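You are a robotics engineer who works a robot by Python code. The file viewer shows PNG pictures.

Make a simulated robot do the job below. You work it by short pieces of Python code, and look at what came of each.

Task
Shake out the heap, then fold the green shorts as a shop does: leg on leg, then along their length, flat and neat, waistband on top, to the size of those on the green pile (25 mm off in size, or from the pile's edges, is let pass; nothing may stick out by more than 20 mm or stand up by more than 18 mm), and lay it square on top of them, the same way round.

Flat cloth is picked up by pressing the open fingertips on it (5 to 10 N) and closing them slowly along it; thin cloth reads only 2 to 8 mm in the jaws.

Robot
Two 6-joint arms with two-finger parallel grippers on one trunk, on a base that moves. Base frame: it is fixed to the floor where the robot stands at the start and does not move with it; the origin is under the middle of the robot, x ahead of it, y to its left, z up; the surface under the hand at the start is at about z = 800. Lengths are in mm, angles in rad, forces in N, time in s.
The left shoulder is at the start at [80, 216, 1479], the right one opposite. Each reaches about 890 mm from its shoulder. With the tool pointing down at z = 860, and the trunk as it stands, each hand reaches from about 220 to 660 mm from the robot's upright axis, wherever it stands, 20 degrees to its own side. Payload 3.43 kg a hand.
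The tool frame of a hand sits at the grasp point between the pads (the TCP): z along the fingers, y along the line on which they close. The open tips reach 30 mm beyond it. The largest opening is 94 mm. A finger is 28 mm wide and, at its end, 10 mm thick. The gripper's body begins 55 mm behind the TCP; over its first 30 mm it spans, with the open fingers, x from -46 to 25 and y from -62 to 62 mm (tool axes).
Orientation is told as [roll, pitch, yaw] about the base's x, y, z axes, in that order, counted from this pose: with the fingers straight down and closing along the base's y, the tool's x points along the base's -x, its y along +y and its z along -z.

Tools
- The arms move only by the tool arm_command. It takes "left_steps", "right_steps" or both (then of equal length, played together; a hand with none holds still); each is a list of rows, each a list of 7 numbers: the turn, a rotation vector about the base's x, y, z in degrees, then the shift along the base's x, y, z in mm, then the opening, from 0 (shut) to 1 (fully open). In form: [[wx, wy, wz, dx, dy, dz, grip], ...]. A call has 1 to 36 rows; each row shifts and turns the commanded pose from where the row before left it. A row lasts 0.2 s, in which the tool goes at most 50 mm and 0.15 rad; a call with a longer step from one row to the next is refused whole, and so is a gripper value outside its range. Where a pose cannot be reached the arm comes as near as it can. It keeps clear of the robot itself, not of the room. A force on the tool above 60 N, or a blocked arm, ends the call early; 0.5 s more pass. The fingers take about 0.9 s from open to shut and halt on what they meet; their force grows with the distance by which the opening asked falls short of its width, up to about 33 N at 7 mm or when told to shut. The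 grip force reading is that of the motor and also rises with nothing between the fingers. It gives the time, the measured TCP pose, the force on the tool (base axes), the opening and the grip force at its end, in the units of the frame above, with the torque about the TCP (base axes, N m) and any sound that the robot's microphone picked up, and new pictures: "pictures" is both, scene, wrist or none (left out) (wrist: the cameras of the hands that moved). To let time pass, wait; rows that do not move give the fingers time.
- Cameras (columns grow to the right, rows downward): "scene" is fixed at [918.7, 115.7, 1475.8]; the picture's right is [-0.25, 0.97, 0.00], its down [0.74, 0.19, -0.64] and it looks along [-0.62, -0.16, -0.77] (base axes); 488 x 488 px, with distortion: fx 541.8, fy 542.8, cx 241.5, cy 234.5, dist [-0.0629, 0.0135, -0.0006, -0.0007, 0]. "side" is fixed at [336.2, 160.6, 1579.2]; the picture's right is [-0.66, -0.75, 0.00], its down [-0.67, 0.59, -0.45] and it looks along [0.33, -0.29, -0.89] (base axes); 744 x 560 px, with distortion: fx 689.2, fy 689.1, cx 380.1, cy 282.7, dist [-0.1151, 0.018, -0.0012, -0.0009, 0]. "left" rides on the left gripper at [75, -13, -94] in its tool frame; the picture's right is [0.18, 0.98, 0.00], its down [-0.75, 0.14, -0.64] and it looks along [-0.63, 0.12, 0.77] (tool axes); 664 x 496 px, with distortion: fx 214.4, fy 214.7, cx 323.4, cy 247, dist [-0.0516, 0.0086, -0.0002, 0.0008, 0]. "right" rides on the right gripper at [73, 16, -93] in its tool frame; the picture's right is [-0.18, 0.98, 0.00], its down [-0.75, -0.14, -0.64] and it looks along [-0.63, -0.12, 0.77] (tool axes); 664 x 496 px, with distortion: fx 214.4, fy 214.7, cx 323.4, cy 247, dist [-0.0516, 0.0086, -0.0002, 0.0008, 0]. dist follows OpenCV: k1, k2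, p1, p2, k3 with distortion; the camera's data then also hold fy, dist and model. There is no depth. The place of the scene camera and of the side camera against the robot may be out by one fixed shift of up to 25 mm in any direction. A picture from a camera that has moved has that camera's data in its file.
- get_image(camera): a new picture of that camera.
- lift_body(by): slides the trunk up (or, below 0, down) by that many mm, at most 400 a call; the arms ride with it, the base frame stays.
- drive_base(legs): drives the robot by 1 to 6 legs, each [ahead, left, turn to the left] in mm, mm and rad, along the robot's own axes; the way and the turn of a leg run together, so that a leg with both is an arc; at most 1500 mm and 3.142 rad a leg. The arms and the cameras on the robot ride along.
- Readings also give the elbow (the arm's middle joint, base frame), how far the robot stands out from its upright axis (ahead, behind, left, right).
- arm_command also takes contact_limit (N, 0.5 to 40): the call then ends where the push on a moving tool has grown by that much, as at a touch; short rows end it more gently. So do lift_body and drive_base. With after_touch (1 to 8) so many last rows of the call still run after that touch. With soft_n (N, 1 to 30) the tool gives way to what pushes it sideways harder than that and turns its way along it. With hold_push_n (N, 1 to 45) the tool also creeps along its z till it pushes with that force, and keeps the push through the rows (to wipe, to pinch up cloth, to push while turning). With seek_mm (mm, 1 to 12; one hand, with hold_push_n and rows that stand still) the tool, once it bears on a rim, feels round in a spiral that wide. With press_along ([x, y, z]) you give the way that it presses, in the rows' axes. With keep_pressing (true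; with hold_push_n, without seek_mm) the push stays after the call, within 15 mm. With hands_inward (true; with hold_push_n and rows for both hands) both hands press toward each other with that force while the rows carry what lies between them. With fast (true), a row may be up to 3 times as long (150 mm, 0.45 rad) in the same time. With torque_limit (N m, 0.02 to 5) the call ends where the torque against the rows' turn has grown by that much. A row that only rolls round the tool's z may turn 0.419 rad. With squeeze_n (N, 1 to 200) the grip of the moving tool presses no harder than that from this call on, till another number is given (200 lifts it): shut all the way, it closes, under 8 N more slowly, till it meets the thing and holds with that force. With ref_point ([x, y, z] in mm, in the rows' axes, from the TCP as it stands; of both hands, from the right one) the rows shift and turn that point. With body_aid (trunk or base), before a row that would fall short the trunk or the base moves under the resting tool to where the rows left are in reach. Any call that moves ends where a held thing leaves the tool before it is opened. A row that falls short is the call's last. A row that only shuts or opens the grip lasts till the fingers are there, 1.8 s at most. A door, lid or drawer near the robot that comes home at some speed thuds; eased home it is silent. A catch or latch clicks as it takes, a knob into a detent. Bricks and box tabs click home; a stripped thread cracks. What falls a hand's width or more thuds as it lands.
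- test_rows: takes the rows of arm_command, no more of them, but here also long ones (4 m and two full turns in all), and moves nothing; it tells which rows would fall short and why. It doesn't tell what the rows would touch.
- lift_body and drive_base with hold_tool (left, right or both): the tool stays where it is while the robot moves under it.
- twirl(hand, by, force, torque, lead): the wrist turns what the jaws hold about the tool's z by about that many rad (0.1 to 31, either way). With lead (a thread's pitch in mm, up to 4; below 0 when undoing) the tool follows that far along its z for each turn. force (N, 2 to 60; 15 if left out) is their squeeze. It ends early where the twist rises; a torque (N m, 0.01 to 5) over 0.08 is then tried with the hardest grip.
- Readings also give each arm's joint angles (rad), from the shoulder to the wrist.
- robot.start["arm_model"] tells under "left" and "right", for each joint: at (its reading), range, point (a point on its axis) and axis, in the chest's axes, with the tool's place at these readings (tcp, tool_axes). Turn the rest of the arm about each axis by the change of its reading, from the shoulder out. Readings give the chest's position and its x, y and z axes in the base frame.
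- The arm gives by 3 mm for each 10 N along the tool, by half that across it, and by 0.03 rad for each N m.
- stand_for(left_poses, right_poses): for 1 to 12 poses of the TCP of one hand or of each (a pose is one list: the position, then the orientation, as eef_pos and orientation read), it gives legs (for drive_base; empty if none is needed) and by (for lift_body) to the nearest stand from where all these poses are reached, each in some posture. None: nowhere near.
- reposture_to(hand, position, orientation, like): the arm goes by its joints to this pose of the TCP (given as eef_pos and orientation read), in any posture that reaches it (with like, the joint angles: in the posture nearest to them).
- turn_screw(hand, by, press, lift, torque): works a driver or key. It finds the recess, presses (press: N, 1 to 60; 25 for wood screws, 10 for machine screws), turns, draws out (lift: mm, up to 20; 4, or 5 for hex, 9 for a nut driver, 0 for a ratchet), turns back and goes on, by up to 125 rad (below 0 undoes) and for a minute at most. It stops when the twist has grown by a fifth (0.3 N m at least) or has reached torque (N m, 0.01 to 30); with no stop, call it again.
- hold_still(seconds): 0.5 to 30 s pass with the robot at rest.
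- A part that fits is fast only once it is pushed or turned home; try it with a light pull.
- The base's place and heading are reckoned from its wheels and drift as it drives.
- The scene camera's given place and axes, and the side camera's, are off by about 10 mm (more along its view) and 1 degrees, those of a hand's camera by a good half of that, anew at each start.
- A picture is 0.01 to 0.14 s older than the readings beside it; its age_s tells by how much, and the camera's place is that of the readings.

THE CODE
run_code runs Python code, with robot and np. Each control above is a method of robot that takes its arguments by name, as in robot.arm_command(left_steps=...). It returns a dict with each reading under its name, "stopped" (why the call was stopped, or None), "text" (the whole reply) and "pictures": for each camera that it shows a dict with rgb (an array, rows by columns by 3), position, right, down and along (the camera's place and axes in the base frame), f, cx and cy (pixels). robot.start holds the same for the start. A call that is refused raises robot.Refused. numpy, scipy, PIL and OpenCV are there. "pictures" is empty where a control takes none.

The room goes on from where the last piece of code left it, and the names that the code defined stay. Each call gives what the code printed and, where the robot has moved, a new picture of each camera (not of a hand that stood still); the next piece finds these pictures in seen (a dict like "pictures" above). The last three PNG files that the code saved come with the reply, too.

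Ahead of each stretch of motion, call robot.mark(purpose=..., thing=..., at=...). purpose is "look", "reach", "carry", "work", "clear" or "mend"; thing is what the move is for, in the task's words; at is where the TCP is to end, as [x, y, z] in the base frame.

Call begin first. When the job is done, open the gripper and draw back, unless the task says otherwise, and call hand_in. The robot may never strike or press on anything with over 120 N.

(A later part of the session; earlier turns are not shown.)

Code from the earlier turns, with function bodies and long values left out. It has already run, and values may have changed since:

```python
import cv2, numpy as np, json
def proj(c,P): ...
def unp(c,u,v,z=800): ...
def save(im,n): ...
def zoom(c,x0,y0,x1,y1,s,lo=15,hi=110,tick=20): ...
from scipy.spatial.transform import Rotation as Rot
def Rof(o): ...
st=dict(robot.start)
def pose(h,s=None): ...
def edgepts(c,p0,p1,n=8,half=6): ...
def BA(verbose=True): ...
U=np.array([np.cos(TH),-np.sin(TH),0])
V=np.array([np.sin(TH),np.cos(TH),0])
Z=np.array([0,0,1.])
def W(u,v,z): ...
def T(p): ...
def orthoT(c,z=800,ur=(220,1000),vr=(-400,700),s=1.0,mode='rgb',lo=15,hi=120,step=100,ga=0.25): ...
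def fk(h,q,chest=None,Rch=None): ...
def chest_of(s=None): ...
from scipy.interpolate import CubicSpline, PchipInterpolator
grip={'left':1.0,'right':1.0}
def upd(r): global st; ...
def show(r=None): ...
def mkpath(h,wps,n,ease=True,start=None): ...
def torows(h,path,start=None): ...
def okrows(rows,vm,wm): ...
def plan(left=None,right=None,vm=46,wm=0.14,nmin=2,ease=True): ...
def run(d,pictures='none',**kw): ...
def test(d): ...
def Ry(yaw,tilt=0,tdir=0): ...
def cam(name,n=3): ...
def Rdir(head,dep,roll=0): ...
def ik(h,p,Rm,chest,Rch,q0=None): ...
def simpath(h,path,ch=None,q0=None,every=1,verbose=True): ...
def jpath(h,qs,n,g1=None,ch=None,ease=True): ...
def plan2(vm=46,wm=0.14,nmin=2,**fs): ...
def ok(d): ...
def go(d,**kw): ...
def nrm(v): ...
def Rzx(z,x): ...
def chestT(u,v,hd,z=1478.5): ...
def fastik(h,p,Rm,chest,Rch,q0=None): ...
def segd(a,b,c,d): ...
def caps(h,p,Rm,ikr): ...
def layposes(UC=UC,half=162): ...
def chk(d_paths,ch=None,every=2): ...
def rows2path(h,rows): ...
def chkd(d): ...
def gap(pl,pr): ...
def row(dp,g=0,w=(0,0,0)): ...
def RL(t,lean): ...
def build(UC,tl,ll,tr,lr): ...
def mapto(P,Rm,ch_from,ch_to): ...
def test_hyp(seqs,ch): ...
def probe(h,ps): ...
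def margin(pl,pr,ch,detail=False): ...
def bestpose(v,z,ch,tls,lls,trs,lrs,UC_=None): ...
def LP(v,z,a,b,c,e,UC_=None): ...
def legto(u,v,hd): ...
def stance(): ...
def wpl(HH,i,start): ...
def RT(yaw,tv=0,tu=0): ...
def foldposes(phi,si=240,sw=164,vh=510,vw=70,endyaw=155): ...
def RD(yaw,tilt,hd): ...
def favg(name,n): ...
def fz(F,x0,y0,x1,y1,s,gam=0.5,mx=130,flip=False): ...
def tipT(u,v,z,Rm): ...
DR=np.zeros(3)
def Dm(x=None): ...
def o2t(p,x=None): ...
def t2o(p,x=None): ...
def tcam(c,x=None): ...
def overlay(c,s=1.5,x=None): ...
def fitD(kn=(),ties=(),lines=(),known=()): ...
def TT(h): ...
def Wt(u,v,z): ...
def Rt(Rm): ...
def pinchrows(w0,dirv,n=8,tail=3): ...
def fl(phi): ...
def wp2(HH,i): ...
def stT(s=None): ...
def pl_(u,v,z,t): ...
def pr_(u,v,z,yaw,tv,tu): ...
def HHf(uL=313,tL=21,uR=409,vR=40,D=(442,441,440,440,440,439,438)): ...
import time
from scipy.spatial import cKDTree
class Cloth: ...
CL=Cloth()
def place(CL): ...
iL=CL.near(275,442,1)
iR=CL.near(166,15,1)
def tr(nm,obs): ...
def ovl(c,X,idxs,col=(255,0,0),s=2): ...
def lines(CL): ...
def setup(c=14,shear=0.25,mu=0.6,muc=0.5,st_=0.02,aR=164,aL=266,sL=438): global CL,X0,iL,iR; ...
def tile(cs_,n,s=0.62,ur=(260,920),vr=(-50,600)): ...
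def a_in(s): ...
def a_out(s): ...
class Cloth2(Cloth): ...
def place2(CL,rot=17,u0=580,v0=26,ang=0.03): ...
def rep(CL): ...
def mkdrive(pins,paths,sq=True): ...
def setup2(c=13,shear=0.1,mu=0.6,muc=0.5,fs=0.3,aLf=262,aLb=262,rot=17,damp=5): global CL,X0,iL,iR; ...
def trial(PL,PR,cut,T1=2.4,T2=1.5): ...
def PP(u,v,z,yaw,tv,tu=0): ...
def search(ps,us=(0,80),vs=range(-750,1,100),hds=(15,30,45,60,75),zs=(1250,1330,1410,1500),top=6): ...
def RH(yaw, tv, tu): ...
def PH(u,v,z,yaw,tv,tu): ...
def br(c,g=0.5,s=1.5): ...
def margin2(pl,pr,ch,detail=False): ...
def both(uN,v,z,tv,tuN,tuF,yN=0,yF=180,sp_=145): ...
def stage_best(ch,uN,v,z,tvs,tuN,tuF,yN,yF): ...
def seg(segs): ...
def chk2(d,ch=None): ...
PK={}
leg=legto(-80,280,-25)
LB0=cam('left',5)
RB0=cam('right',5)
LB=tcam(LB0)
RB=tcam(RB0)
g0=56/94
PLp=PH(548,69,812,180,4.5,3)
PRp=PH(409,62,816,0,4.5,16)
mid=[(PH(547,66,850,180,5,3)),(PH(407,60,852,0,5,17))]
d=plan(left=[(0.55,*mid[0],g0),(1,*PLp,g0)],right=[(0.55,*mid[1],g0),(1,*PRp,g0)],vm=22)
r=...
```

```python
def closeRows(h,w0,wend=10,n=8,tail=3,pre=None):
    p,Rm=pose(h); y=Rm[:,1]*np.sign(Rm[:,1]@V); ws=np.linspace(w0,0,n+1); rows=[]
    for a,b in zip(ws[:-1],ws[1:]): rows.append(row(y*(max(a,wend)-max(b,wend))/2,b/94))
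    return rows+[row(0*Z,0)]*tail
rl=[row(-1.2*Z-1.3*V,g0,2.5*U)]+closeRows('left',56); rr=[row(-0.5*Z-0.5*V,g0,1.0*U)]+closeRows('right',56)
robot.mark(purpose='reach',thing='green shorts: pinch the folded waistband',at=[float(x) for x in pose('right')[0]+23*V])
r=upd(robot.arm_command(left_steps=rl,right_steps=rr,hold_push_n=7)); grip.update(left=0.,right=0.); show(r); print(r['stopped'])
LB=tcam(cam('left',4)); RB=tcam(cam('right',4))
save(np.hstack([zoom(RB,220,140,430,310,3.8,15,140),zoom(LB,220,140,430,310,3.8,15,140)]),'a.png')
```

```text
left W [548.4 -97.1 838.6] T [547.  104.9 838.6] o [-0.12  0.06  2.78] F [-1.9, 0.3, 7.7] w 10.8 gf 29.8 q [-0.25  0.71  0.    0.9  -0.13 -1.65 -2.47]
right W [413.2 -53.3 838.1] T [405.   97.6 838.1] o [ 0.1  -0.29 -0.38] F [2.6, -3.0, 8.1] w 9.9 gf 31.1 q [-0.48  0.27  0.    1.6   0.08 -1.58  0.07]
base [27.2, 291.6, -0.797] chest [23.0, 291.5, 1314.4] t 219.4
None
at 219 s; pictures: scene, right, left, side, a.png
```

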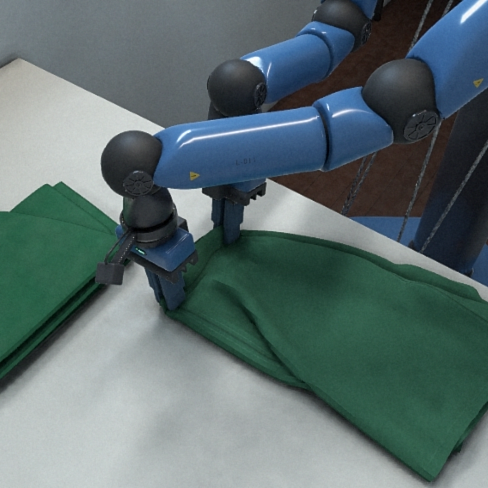

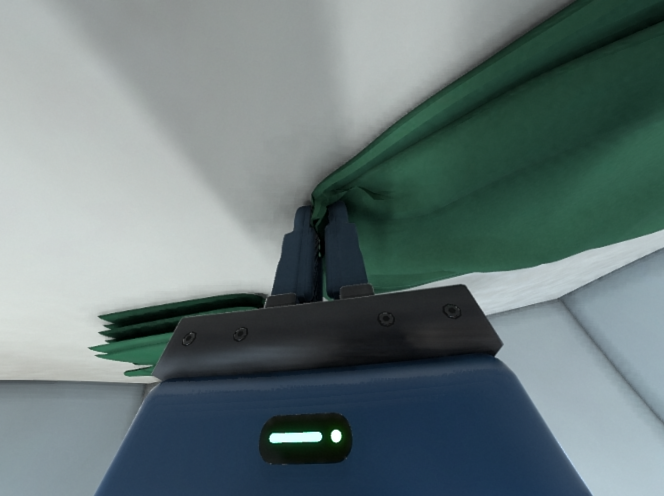

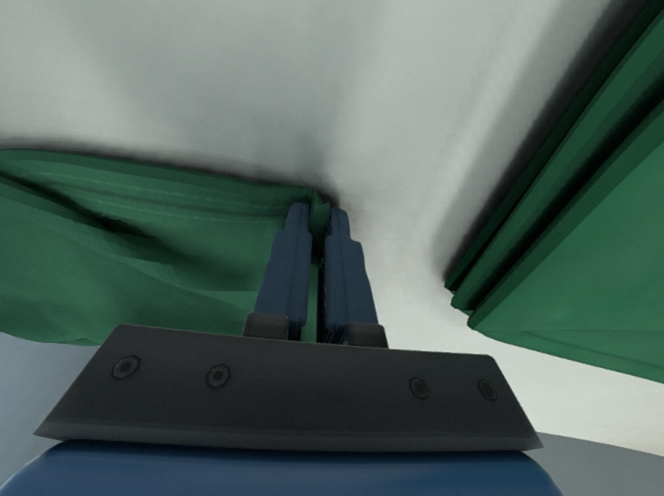

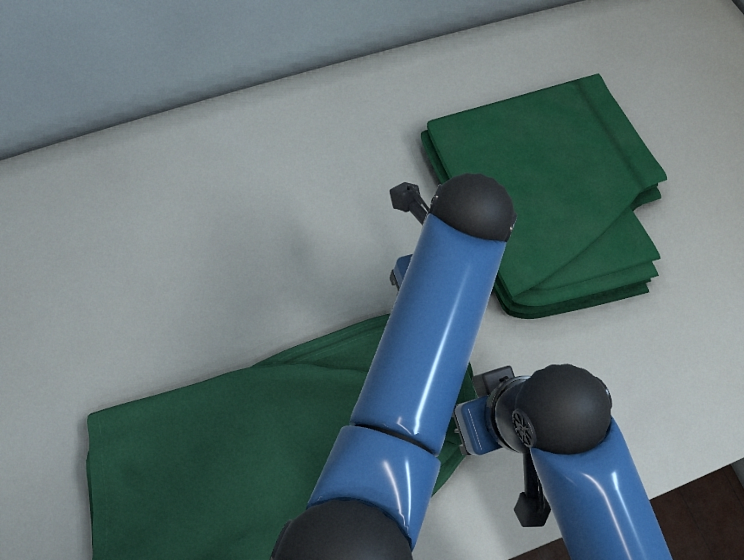

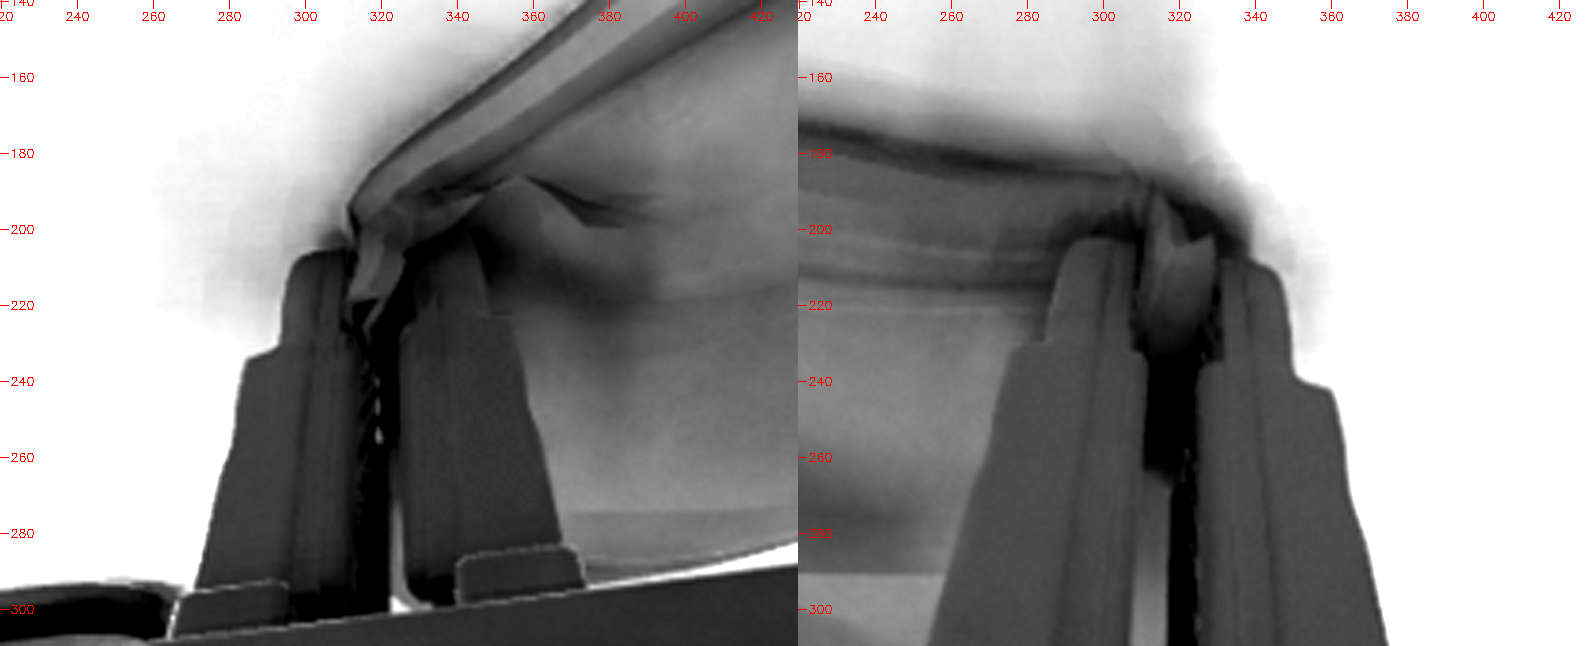

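```python
tipsT=lambda h:(lambda p,Rm:T(o2t(p+30*Rm[:,2])).round(1))(*pose(h))
print(tipsT('left'),tipsT('right'))
def pair(uc,vc,z,tv,tuN,tuF,psi=0,sp_=137):
    """centre of the two tips, line turned by psi about z"""
    Q=Rot.from_euler('z',psi,degrees=True).as_matrix(); e=Q@U; c=Wt(uc,vc,z); out=[]
    for sgn,yaw,tu in((1,180,tuF),(-1,0,tuN)):
        Rm=Q@RH(yaw,tv,tu); out.append((c+sgn*sp_/2*(Dm()[0].T@e)-30*Rm[:,2],Rm))
    return out
cur=chest_of()
for zc in(1314,1410,1500):
  ch=(np.array([*cur[0][:2],zc]),cur[1]); print('trunk',zc)
  for z in(900,980,1060,1140,1220,1300):
    best=[]
    for uc in(480,520,560,600):
      for vc in(100,170,240):
        for tv in(0,-15,-30,-45,-60,-75):
          for psi in(0,15):
            best.append((margin2(*pair(uc,vc,z,tv,22,8,psi),ch),uc,vc,tv,psi))
    best.sort(reverse=True); print(z,best[:3],[b for b in best if b[4]==0][:2])
```

```text
[547.5  91.5 808.9] [412.3  85.6 809.5]
trunk 1314
900 [(41, 600, 100, 0, 15), (41, 480, 100, -15, 15), (40, 560, 100, 0, 15)] [(12, 480, 100, 0, 0), (11, 480, 100, -15, 0)]
980 [(41, 520, 100, -30, 15), (37, 560, 100, -30, 15), (34, 600, 100, 0, 15)] [(9, 480, 100, -30, 0), (9, 480, 100, -45, 0)]
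1060 [(42, 560, 100, -45, 15), (37, 560, 100, -60, 15), (36, 600, 100, -45, 15)] [(11, 480, 100, -60, 0), (8, 520, 100, -45, 0)]
1140 [(50, 560, 100, -60, 15), (43, 600, 100, -60, 15), (39, 560, 170, -60, 15)] [(19, 560, 100, -60, 0), (18, 520, 100, -75, 0)]
1220 [(54, 560, 100, -75, 15), (51, 600, 100, -75, 15), (49, 600, 100, -60, 15)] [(31, 560, 100, -75, 0), (31, 520, 100, -75, 0)]
1300 [(64, 560, 100, -75, 15), (63, 600, 100, -75, 15), (59, 600, 170, -75, 15)] [(35, 560, 100, -75, 0), (34, 600, 100, -75, 0)]
trunk 1410
900 [(51, 560, 100, 0, 15), (51, 480, 100, 0, 15), (50, 520, 100, 0, 15)] [(22, 480, 100, 0, 0), (21, 560, 100, 0, 0)]
980 [(43, 600, 100, 0, 15), (41, 560, 100, 0, 15), (41, 520, 100, -15, 15)] [(14, 480, 100, 0, 0), (11, 480, 100, -15, 0)]
1060 [(40, 520, 100, -30, 15), (36, 560, 100, -30, 15), (35, 600, 100, 0, 15)] [(12, 480, 100, -30, 0), (9, 480, 100, -15, 0)]
1140 [(40, 560, 100, -45, 15), (37, 520, 100, -45, 15), (35, 600, 100, -45, 15)] [(13, 520, 100, -45, 0), (8, 480, 100, -60, 0)]
1220 [(48, 560, 100, -60, 15), (41, 600, 100, -60, 15), (40, 600, 100, -45, 15)] [(15, 560, 100, -60, 0), (15, 520, 100, -60, 0)]
1300 [(52, 600, 100, -60, 15), (50, 560, 100, -75, 15), (48, 600, 100, -75, 15)] [(32, 520, 100, -75, 0), (26, 560, 100, -75, 0)]
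trunk 1500
900 [(53, 560, 100, -15, 15), (50, 480, 100, 0, 15), (48, 520, 100, -15, 15)] [(37, 480, 100, 0, 0), (25, 520, 100, -15, 0)]
980 [(52, 560, 100, 0, 15), (51, 520, 100, 0, 15), (50, 480, 100, 0, 15)] [(24, 560, 100, 0, 0), (23, 480, 100, 0, 0)]
1060 [(44, 600, 100, 0, 15), (43, 520, 100, 0, 15), (42, 560, 100, 0, 15)] [(15, 480, 100, 0, 0), (12, 600, 100, 0, 0)]
1140 [(40, 520, 100, -30, 15), (36, 600, 100, 0, 15), (36, 560, 100, -15, 15)] [(11, 480, 100, -15, 0), (11, 480, 100, -30, 0)]
1220 [(39, 560, 100, -45, 15), (35, 520, 100, -45, 15), (34, 600, 100, -30, 15)] [(11, 520, 100, -45, 0), (7, 480, 100, -60, 0)]
1300 [(46, 560, 100, -60, 15), (41, 600, 100, -45, 15), (40, 600, 100, -60, 15)] [(16, 520, 100, -60, 0), (12, 560, 100, -60, 0)]
at 219 s; pictures: none, as the robot has not moved
```

```python
HH=[pair(480,88,880,-4,21,5,2.5),pair(488,85,975,-33,22,8,3),pair(505,80,1060,-50,22,8,4),pair(525,75,1140,-60,21,8,4),pair(540,70,1220,-66,18,8,3),pair(550,65,1290,-68,15,7,1)]
d=plan(left=wp2(HH,0),right=wp2(HH,1),vm=36,wm=0.13); chk2(d)
robot.mark(purpose='work',thing='green shorts: hang them leg on leg to straighten',at=[float(x) for x in HH[-1][1][0]])
r=go(d)
```

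```text
worst (12, 28, {'rightj5': 12, 'arms': 34})
29 rows: every row is in reach
left W [ 616.4 -114.2 1297.5] T [ 616.6  113.2 1297.5] o [1.19 0.04 2.92] F [-0.8, 2.6, -2.0] w 10.8 gf 30.6 q [ 0.15  0.94  0.    1.6   1.   -1.66 -2.15]
right W [ 482.6  -69.4 1295.7] T [ 475.6  107.3 1295.7] o [-1.2  -0.09 -0.1 ] F [5.1, -5.4, 1.5] w 7.8 gf 23.0 q [-0.86  1.02  0.    1.39 -1.41 -1.93 -0.69]
base [27.2, 291.6, -0.797] chest [25.0, 290.6, 1314.4] t 225.6
at 226 s; pictures: scene, right, left, side
```

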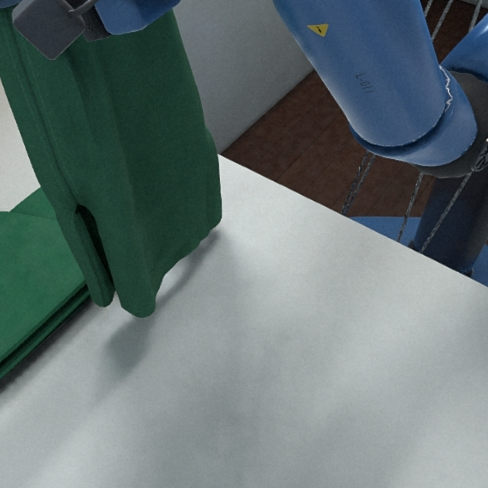

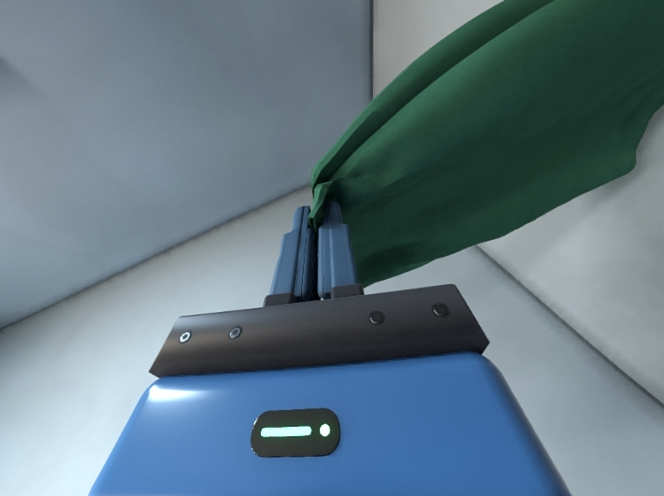

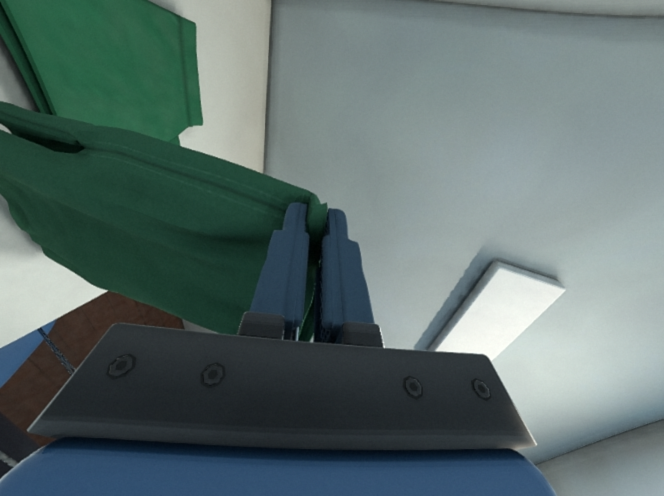

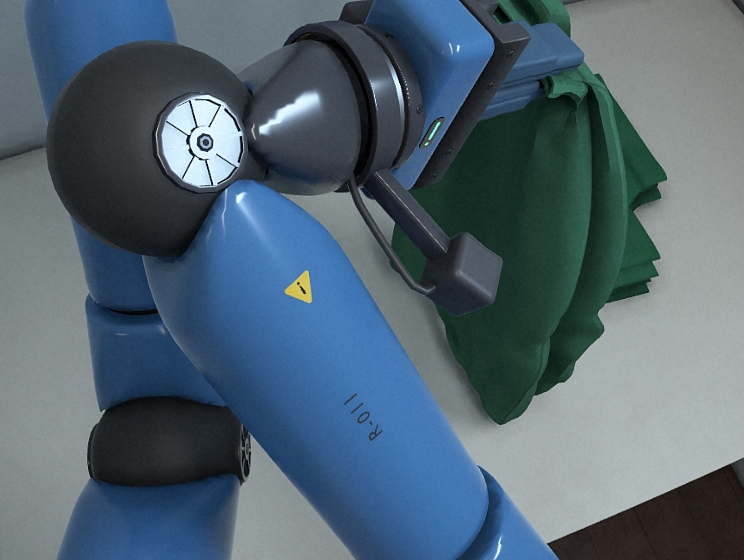

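```python
SH=cam('side',5); CH=cam('scene',5); LH=tcam(cam('left',5)); RH_=tcam(cam('right',5))
save(zoom(SH,380,0,680,440,2.6,10,120),'a.png'); save(zoom(CH,0,0,260,340,3.4,10,110),'b.png')
save(np.hstack([zoom(RH_,280,0,664,300,2.4,10,110),zoom(LH,0,60,360,360,2.4,10,110)]),'c.png')
```

```text
at 229 s; pictures: a.png, b.png, c.png
```

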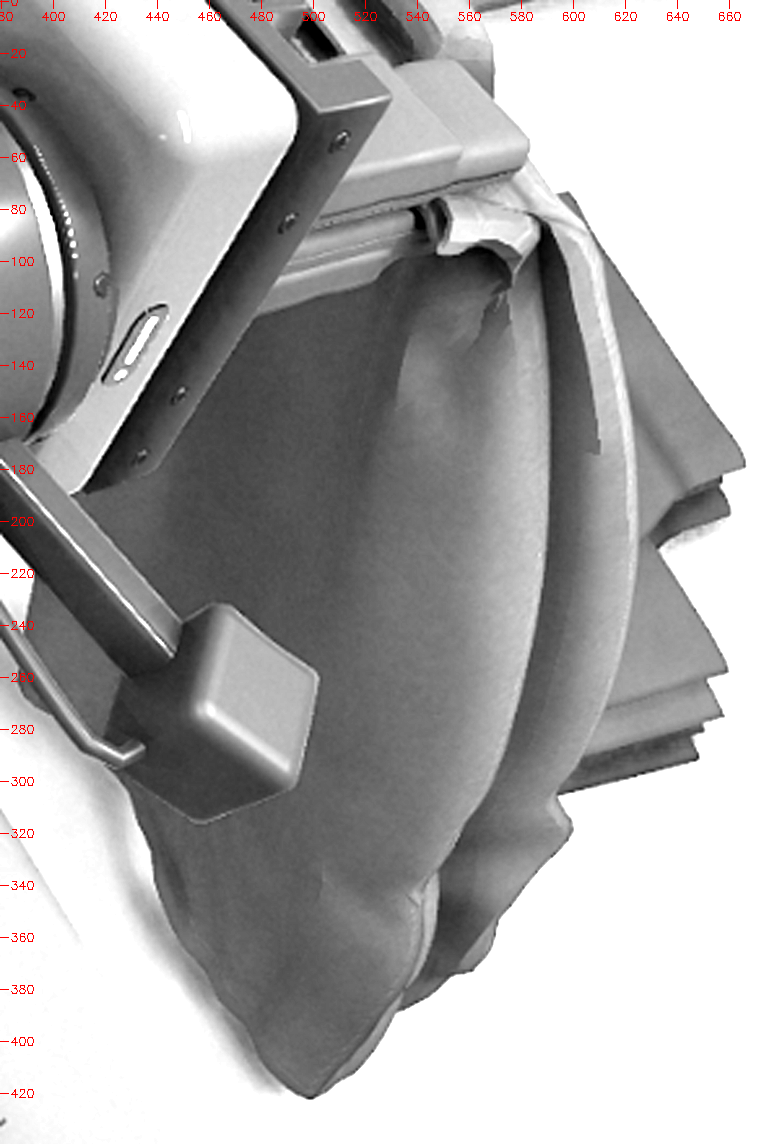

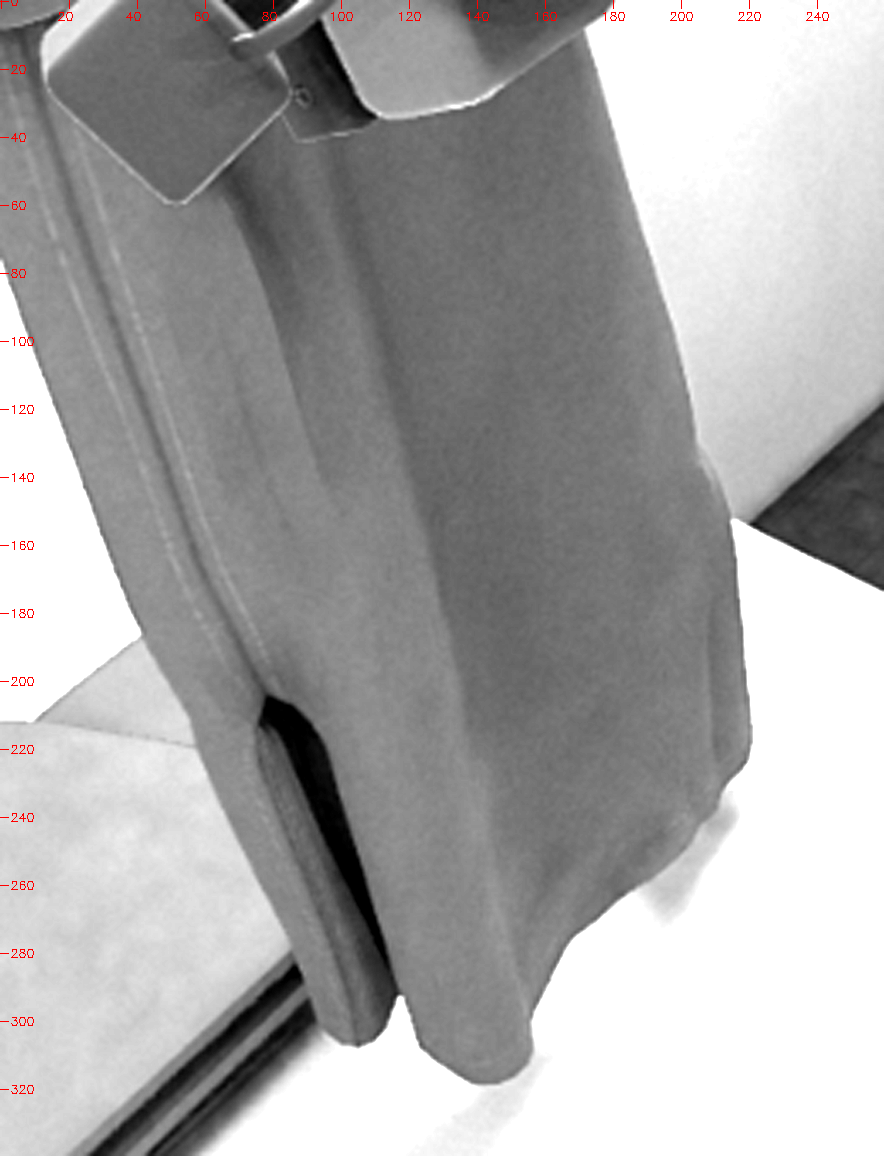

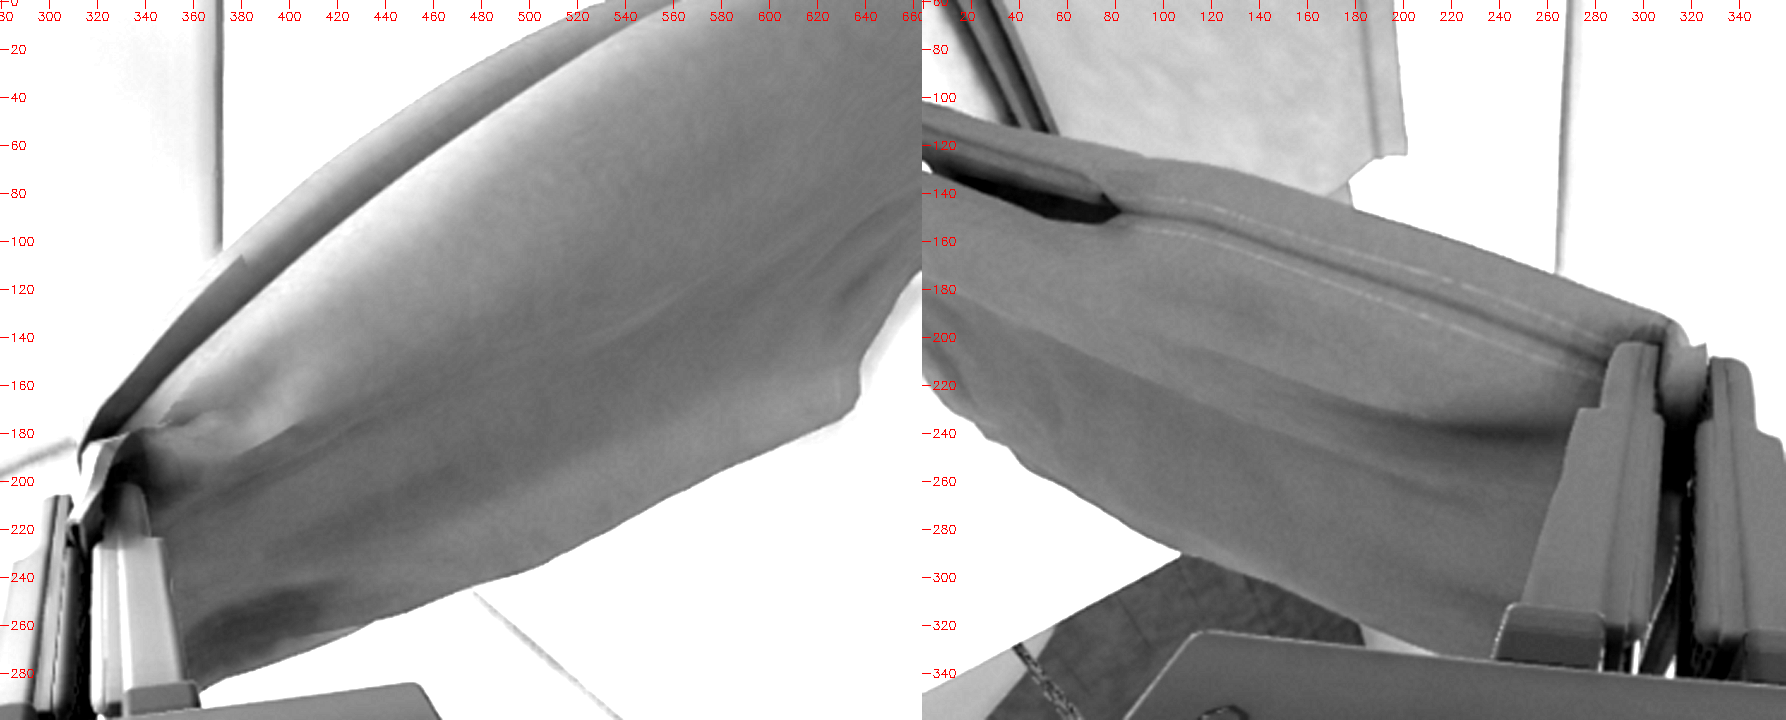

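```python
r=upd(robot.hold_still(seconds=0.5)); show(r)
SH=cam('side',5); CH=cam('scene',5); LH=tcam(cam('left',5)); RH_=tcam(cam('right',5))
tr('crotch',[(CH,78,204),(LH,82,147)])
tr('outer hem +v leg',[(CH,219,224),(SH,499,422)])
tr('notch +v leg',[(CH,208,140),(SH,541,344)])
tr('inner hem +v',[(CH,148,318),(RH_,633,172)]); tr('inner hem +v',[(CH,148,318),(SH,392,266)])
print(tipsT('left'),tipsT('right'))
for nm,c,ps in(('scene',CH,[(104,307),(122,305),(156,305)]),):
    for p in ps: print(p,T(unp(c,*p,860)).round())
```

```text
left W [ 616.3 -114.2 1297.2] T [ 616.5  113.2 1297.2] o [1.19 0.04 2.92] F [-1.0, 2.9, -1.8] w 10.8 gf 30.6 q [ 0.15  0.94  0.    1.6   1.   -1.66 -2.15]
right W [ 482.5  -69.4 1295.6] T [ 475.5  107.3 1295.6] o [-1.2  -0.09 -0.09] F [5.2, -4.4, 1.5] w 7.8 gf 23.2 q [-0.86  1.02  0.    1.39 -1.41 -1.93 -0.69]
base [27.2, 291.6, -0.797] chest [25.1, 290.6, 1314.4] t 229.6
crotch [ 618.   64. 1050.] [0.7 0.7]
outer hem +v leg [397.  62. 808.] [3.1 3.1]
notch +v leg [410.  54. 991.] [12. 12.]
inner hem +v [605. 113. 854.] [1.3 1.3]
inner hem +v [603. 110. 849.] [0.7 0.7]
[ 619.5   67.4 1286. ] [ 482.4   64.6 1284.7]
(104, 307) [628.  57. 860.]
(122, 305) [612.  74. 860.]
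(156, 305) [587. 110. 860.]
at 230 s; pictures: scene, side
```

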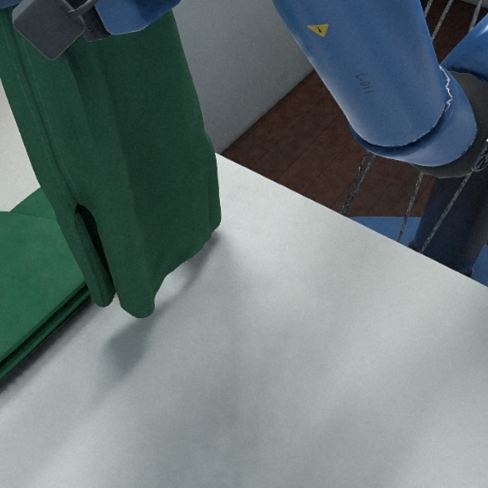

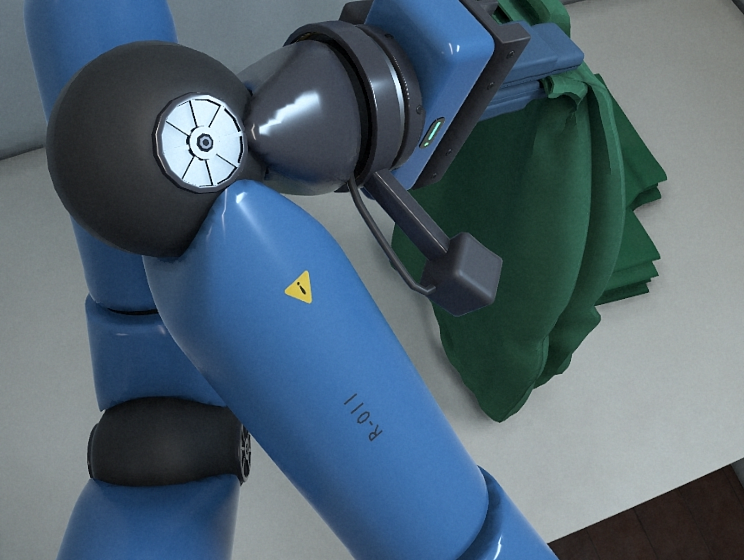

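```python
def pilefloor(x):
    u,v=x[:,0],x[:,1]; sm=lambda d:np.clip(d/8+0.5,0,1)
    base=sm(794-u)*sm(-6-v); ue=np.interp(v,[-271,-225,-120,-8],[607,603,552,521])
    return 800+base*np.maximum(40*sm(v+271)*sm(u-ue),32*sm(v+200)*sm(u-492))
def hangsetup(c=15,shear=0.03,mu=0.8,muc=0.8,fs=0.2,damp=6):
    global CL,iL,iR,XH
    CL=Cloth2(c=c,shear=shear,fs=fs,th=3.2); CL.mu=mu; CL.muc=muc; CL.damp=damp; CL.floor=pilefloor
    a=CL.uv[:,0]; s=CL.uv[:,1]; Rn=7.0; rr=Rn-1.8*CL.lay; ph=np.clip(a/Rn,-np.pi/2,np.pi/2); ex=np.maximum(abs(a)-Rn*np.pi/2,0)
    CL.x[:,0]=785+rr*np.cos(ph)-ex; CL.x[:,1]=-280+rr*np.sin(ph); CL.x[:,2]=1300+41-s; CL.v[:]=0
    iL=np.where((abs(a)<36)&(s<35))[0]; iR=np.where((abs(a)>142)&(abs(a)<180)&(s<35))[0]
    P0_=CL.x.copy(); P1=P0_.copy(); P1[:,1]=-280+(P1[:,1]+280)*0.75
    CL.run(1.5,lambda t:[(ii,P0_[ii]+(P1[ii]-P0_[ii])*min(1,3*t)) for ii in(iL,iR)]); XH=CL.state(); rep(CL)
def tipdrive(path,lean=None):
    ii=np.r_[iL,iR]; tip=CL.tip.copy(); o=CL.off; ps=np.array([tip]+list(path),float); f=PchipInterpolator(np.linspace(0,1,len(ps)),ps); CL.tip=ps[-1]
    def dr(t):
        v,z,tv=f(0.45*t+0.55*(0.5-0.5*np.cos(np.pi*t))); a=np.radians(tv); c_,s_=np.cos(a),np.sin(a)
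        return [(ii,np.c_[o[:,0],v+o[:,1]*c_-o[:,2]*s_,z+o[:,1]*s_+o[:,2]*c_])]
    return dr
def start():
    CL.restore(XH); ii=np.r_[iL,iR]; CL.tip=np.array([-280,1300,0.]); CL.off=CL.x[ii]-(0,-280,1300)
def prof(CL,vr=(-330,120),zr=(795,1330),s=0.8):
    im=np.full((int((zr[1]-zr[0])*s),int((vr[1]-vr[0])*s),3),245,np.uint8); px=lambda P:np.round(np.c_[(vr[1]-P[:,1])*s,(zr[1]-P[:,2])*s]).astype(np.int32)
    cv2.rectangle(im,*[tuple(map(int,p)) for p in px(np.array([[0,-7,840],[0,-271,800]]))],(150,150,150),-1)
    for sg,col in((1,(0,150,0)),(-1,(0,0,255))):
        for j in(3,11):
            cv2.polylines(im,[px(CL.x[[CL.idx[-1,sg,i,j] for i in range(len(CL.ss))]])],False,col,1,cv2.LINE_AA)
    return im
def snap(): return np.vstack([prof(CL),CL.draw((450,830),(-330,120))])
def hems():
    n=len(CL.ss)-1; print('hems v',[CL.x[[CL.idx[-1,sg,n,j] for j in(0,8,16)],1].round().tolist() for sg in(1,-1)],'u',[CL.x[[CL.idx[-1,sg,n,j] for j in(0,16)],0].round().tolist() for sg in(1,-1)],'nose',CL.x[CL.x[:,2]<885,1].max().round(),'umax',CL.x[:,0].max().round())
t0=time.time(); hangsetup(); start(); ims=[snap()]
for T_,path in((0.6,[(-300,1292,-65)]),(1.6,[(-230,1255,-62),(-130,1215,-55)]),(1.2,[(-65,1160,-50),(0,1095,-45)]),(2.6,[(-45,1020,-35),(-105,950,-22),(-170,890,-12),(-230,866,-5)])):
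    CL.run(T_,tipdrive(path)); CL.run(0.3,tipdrive(path[-1:])); hems(); ims.append(snap())
print(time.time()-t0); save(np.hstack(ims),'a.png')
```

```text
crotch [ 816. -284. 1074.]; topin [ 815. -280.  876.]; lowin [ 811. -285.  876.]; backseam [ 795. -280. 1294.]; frontseam [ 794. -280. 1294.]; lowout [ 559. -273.  857.]; topout [ 566. -263.  855.]; 
hems v [[-312.0, -285.0, -268.0], [-315.0, -301.0, -276.0]] u [[821.0, 573.0], [813.0, 564.0]] nose -264.0 umax 821.0
hems v [[-235.0, -253.0, -258.0], [-245.0, -255.0, -254.0]] u [[819.0, 584.0], [808.0, 564.0]] nose -157.0 umax 823.0
hems v [[-234.0, -253.0, -259.0], [-239.0, -252.0, -254.0]] u [[802.0, 589.0], [805.0, 569.0]] nose -40.0 umax 822.0
hems v [[-238.0, -255.0, -259.0], [-263.0, -280.0, -281.0]] u [[797.0, 590.0], [803.0, 571.0]] nose -29.0 umax 818.0
20.705418348312378
at 230 s; pictures: a.png
```

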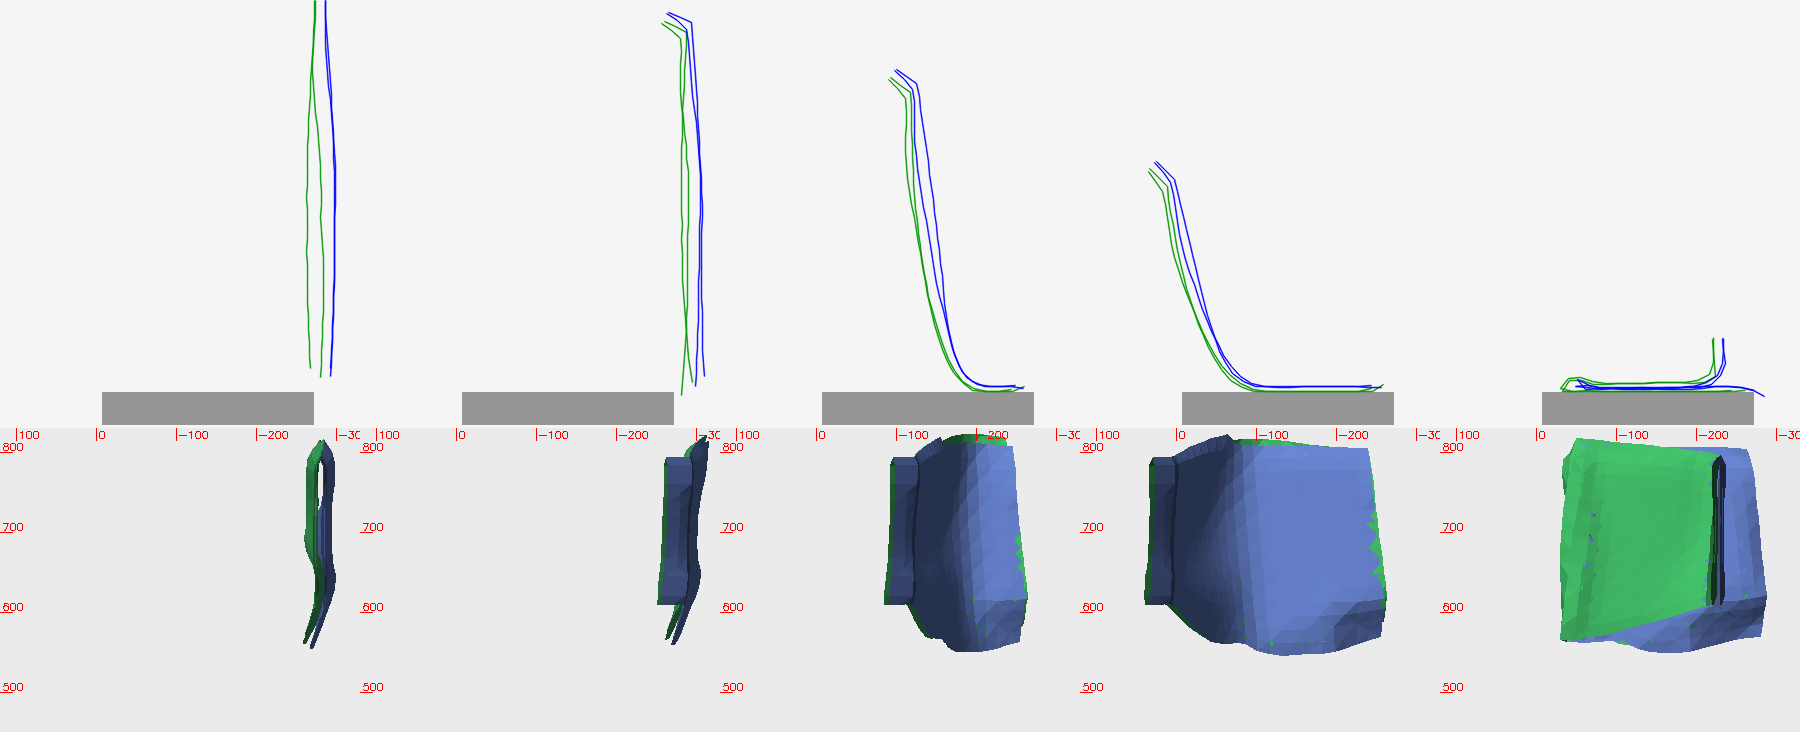

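```python
def cross_sil(cA,ptsA,cB,polyB,zs=np.arange(790,1250,1.)):
    pb=np.array(polyB,float); pb=np.vstack([np.linspace(a,b,30) for a,b in zip(pb[:-1],pb[1:])]); tree=cKDTree(pb)
    for p in ptsA:
        P=np.array([unp(cA,*p,z) for z in zs]); d,_=tree.query(proj(cB,P)); k=d.argmin(); print(p,T(P[k]).round(),d[k].round(1))
hemS=[(392,245),(390,266),(400,275),(428,298),(438,320),(440,348),(455,372),(478,402),(490,418),(499,422)]
cross_sil(CH,[(156,305),(160,288),(168,274),(185,261),(200,250),(212,233),(219,224)],SH,hemS)
print('outer edge'); cross_sil(CH,[(219,224),(220,200),(216,170),(212,148),(205,130),(197,90),(186,50)],SH,[(499,422),(515,412),(535,385),(548,360),(546,335),(565,305),(582,250),(590,190),(588,130)])
save(np.hstack([zoom(SH,380,220,640,440,3.4,10,130),zoom(CH,60,130,260,350,3.4,10,130)]),'a.png')
```

```text
(156, 305) [591. 115. 870.] 0.0
(160, 288) [560.  92. 851.] 0.1
(168, 274) [558. 112. 898.] 0.1
(185, 261) [506.  91. 851.] 0.3
(200, 250) [477.  95. 849.] 0.3
(212, 233) [430.  78. 828.] 0.1
(219, 224) [403.  71. 818.] 1.7
outer edge
(219, 224) [396.  65. 807.] 5.6
(220, 200) [390.  65. 857.] 0.3
(216, 170) [388.  59. 914.] 0.4
(212, 148) [388.  55. 954.] 0.5
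(205, 130) [394.  49. 987.] 0.3
(197, 90) [ 407.   53. 1060.] 0.6
(186, 50) [ 414.   47. 1116.] 0.8
at 230 s; pictures: a.png
```

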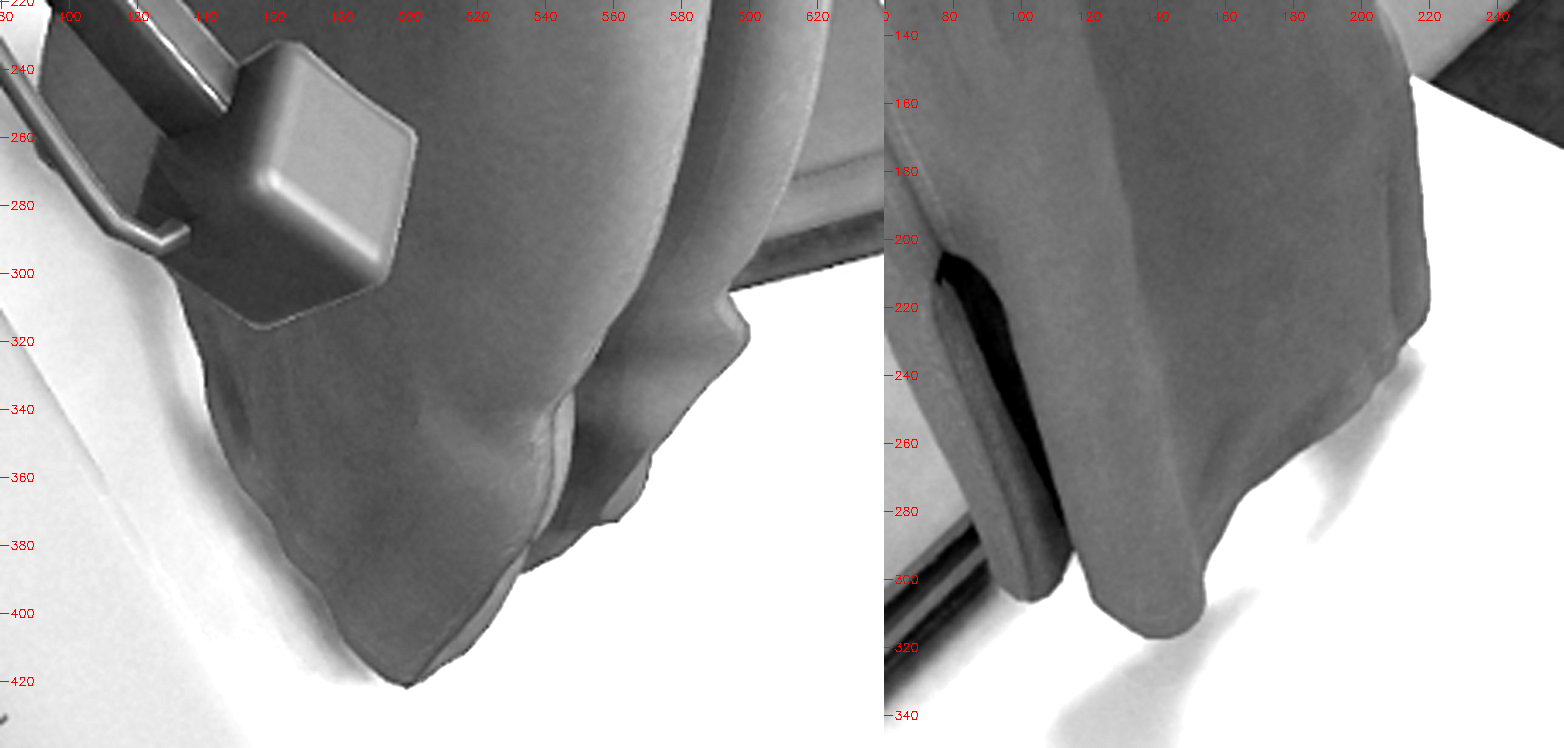

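```python
def tipdrive(path):
    # path rows: v,z,tv,du,alpha
    ii=np.r_[iL,iR]; o=CL.off; ps=np.array([CL.tip]+list(path),float); f=PchipInterpolator(np.linspace(0,1,len(ps)),ps); CL.tip=ps[-1]
    def dr(t):
        v,z,tv,du,al,ps_=f(0.45*t+0.55*(0.5-0.5*np.cos(np.pi*t)))
        M=Rot.from_euler('xyz',[tv,al,ps_],degrees=True).as_matrix()
        return [(ii,o@M.T+(708+du,v,z))]
    return dr
def start():
    CL.restore(XH); ii=np.r_[iL,iR]; CL.tip=np.array([-280,1300,0.,0,0,0]); CL.off=CL.x[ii]-(708,-280,1300)
def play(steps,keep=None):
    start(); ims=[]
    for k,(T_,path) in enumerate(steps):
        CL.run(T_,tipdrive(path)); CL.run(0.3,tipdrive(path[-1:]))
        if keep is None or k in keep: hems(); ims.append(np.vstack([prof(CL,zr=(795,1130)),CL.draw((450,850),(-330,120))]))
    print(); return ims
t0=time.time(); hangsetup(c=20,shear=0.012,fs=0.8); start(); im0=CL.draw((450,850),(-330,120))
ph2=(2.6,[(-5,1010,-35,0,0,0),(-80,945,-22,0,0,0),(-160,890,-12,0,0,0),(-230,866,-5,0,0,0)])
short=[(0.7,[(-280,1320,-65,-25,4,0)]),(2.6,[(-190,1265,-62,-25,4,0),(-90,1215,-55,-20,4,0),(-10,1150,-50,-10,3,0),(55,1085,-45,0,2,0)]),ph2]
longd=[(1.0,[(-430,1290,-65,-25,4,0)]),(3.6,[(-330,1215,-62,-25,4,0),(-220,1170,-55,-20,4,0),(-110,1140,-50,-10,3,0),(-20,1110,-50,-5,3,0),(55,1085,-45,0,2,0)]),ph2]
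ims=play(short,(1,2))+play(longd,(1,2)); print(time.time()-t0); save(np.hstack(ims+[np.vstack([im0[:ims[0].shape[0]-im0.shape[0]]*0,im0])]),'a.png')
```

```text
crotch [ 817. -280. 1075.]; topin [ 812. -266.  877.]; lowin [ 811. -294.  877.]; backseam [ 795. -280. 1294.]; frontseam [ 793. -280. 1294.]; lowout [ 580. -313.  857.]; topout [ 581. -247.  857.]; 
hems v [[-221.0, -235.0, -211.0], [-222.0, -223.0, -218.0]] u [[801.0, 555.0], [795.0, 543.0]] nose 2.0 umax 820.0
hems v [[-230.0, -235.0, -209.0], [-242.0, -263.0, -244.0]] u [[802.0, 557.0], [791.0, 550.0]] nose -4.0 umax 823.0

hems v [[-219.0, -246.0, -237.0], [-222.0, -234.0, -237.0]] u [[804.0, 567.0], [805.0, 561.0]] nose -22.0 umax 819.0
hems v [[-233.0, -246.0, -239.0], [-244.0, -275.0, -267.0]] u [[804.0, 570.0], [802.0, 566.0]] nose -22.0 umax 820.0

34.25149178504944
at 230 s; pictures: a.png
```

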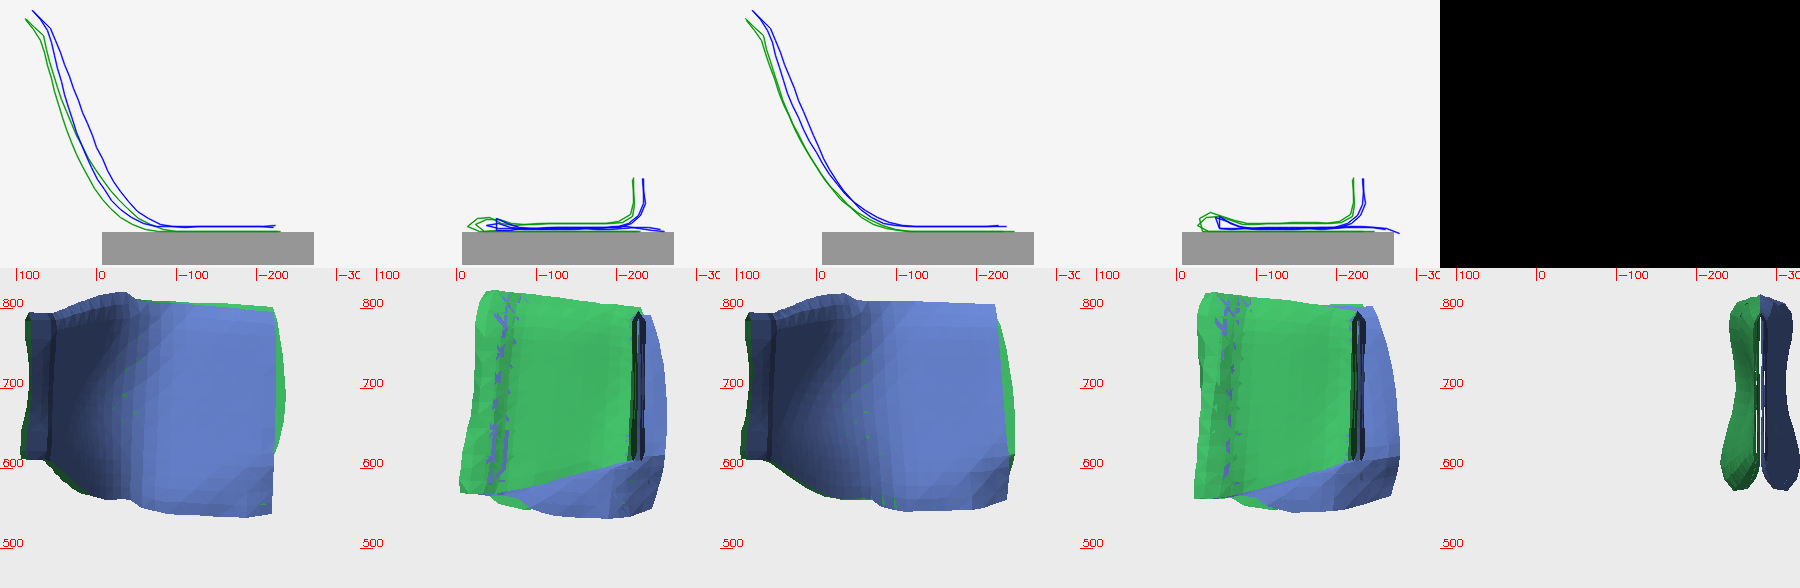

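```python
def pair(uc,vc,z,tv,tuN,tuF,psi=0,al=0,sp_=137):
    Q=Rot.from_euler('z',psi,degrees=True).as_matrix()@Rot.from_rotvec(V*np.radians(al)).as_matrix(); e=Q@U; c=Wt(uc,vc,z); out=[]
    for sgn,yaw,tu in((1,180,tuF),(-1,0,tuN)):
        Rm=Q@RH(yaw,tv,tu); out.append((c+sgn*sp_/2*(Dm()[0].T@e)-30*Rm[:,2],Rm))
    return out
a,b=pair(700,0,1000,0,0,0,0,4); print(T(a[0]),T(b[0]))
WP=[(686,-290,1335,(-55,-68),4),(686,-170,1262,(-50,-65),4),(686,-50,1205,(-45,-60),4),(688,-5,1150,(-40,-55),3),(690,15,1090,(-35,-50),3),(695,-10,1015,(-15,-30,-45),2),(702,-80,945,(0,-15,-30),0),(708,-160,890,(0,-10,-20),0),(711,-230,866,(0,-8),0),(711,-245,940,(0,-10),0)]
t0=time.time(); res=[]
for u0 in(40,70):
  for v0 in(160,220,280):
    for hd in(-35,-45,-55):
      for zc in(1314,1355,1400):
        ch=chestT(u0,v0,hd,zc); o=[]
        for uc,vc,z,tvs,al in WP:
            o.append(max((margin2(*pair(uc,vc,z,tv,tuN+al,tuF+al,0,al),ch),tv,tuN,tuF) for tv in tvs for tuN,tuF in((16,4),(22,8))))
            if o[-1][0]<-25: break
        res.append((min(x[0] for x in o),u0,v0,hd,zc,o))
res.sort(key=lambda x:-x[0]); print(time.time()-t0)
for r_ in res[:6]: print(r_)
```

```text
[ 772.98   20.71 1025.15] [ 636.33   18.5  1034.71]
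3.037139415740967
(-1, 70, 160, -45, 1314, [(68, -68, 22, 8), (58, -65, 22, 8), (27, -60, 22, 8), (9, -55, 16, 4), (3, -50, 16, 4), (-1, -30, 22, 8), (4, -15, 22, 8), (29, 0, 22, 8), (44, -8, 22, 8), (39, -10, 22, 8)])
(-28, 70, 160, -55, 1314, [(68, -68, 22, 8), (46, -65, 22, 8), (-3, -60, 16, 4), (-23, -55, 16, 4), (-28, -50, 22, 8)])
(-999, 40, 160, -35, 1314, [(62, -68, 22, 8), (53, -65, 22, 8), (34, -60, 22, 8), (26, -55, 22, 8), (11, -50, 22, 8), (-3, -30, 22, 8), (10, 0, 22, 8), (30, -10, 22, 8), (-999, 0, 22, 8)])
(-999, 40, 160, -35, 1355, [(60, -68, 22, 8), (51, -65, 22, 8), (35, -60, 22, 8), (18, -55, 22, 8), (1, -50, 22, 8), (-7, -30, 22, 8), (13, 0, 22, 8), (26, -20, 22, 8), (-999, 0, 22, 8)])
(-999, 40, 160, -35, 1400, [(56, -68, 22, 8), (45, -65, 22, 8), (27, -60, 22, 8), (8, -40, 22, 8), (-7, -35, 22, 8), (-9, -15, 22, 8), (18, 0, 22, 8), (-999, 0, 22, 8)])
(-999, 40, 160, -45, 1314, [(65, -68, 22, 8), (58, -65, 22, 8), (31, -60, 22, 8), (15, -55, 16, 4), (7, -50, 22, 8), (-6, -30, 22, 8), (1, 0, 22, 8), (28, 0, 22, 8), (-999, 0, 22, 8)])
at 230 s; pictures: none, as the robot has not moved
```

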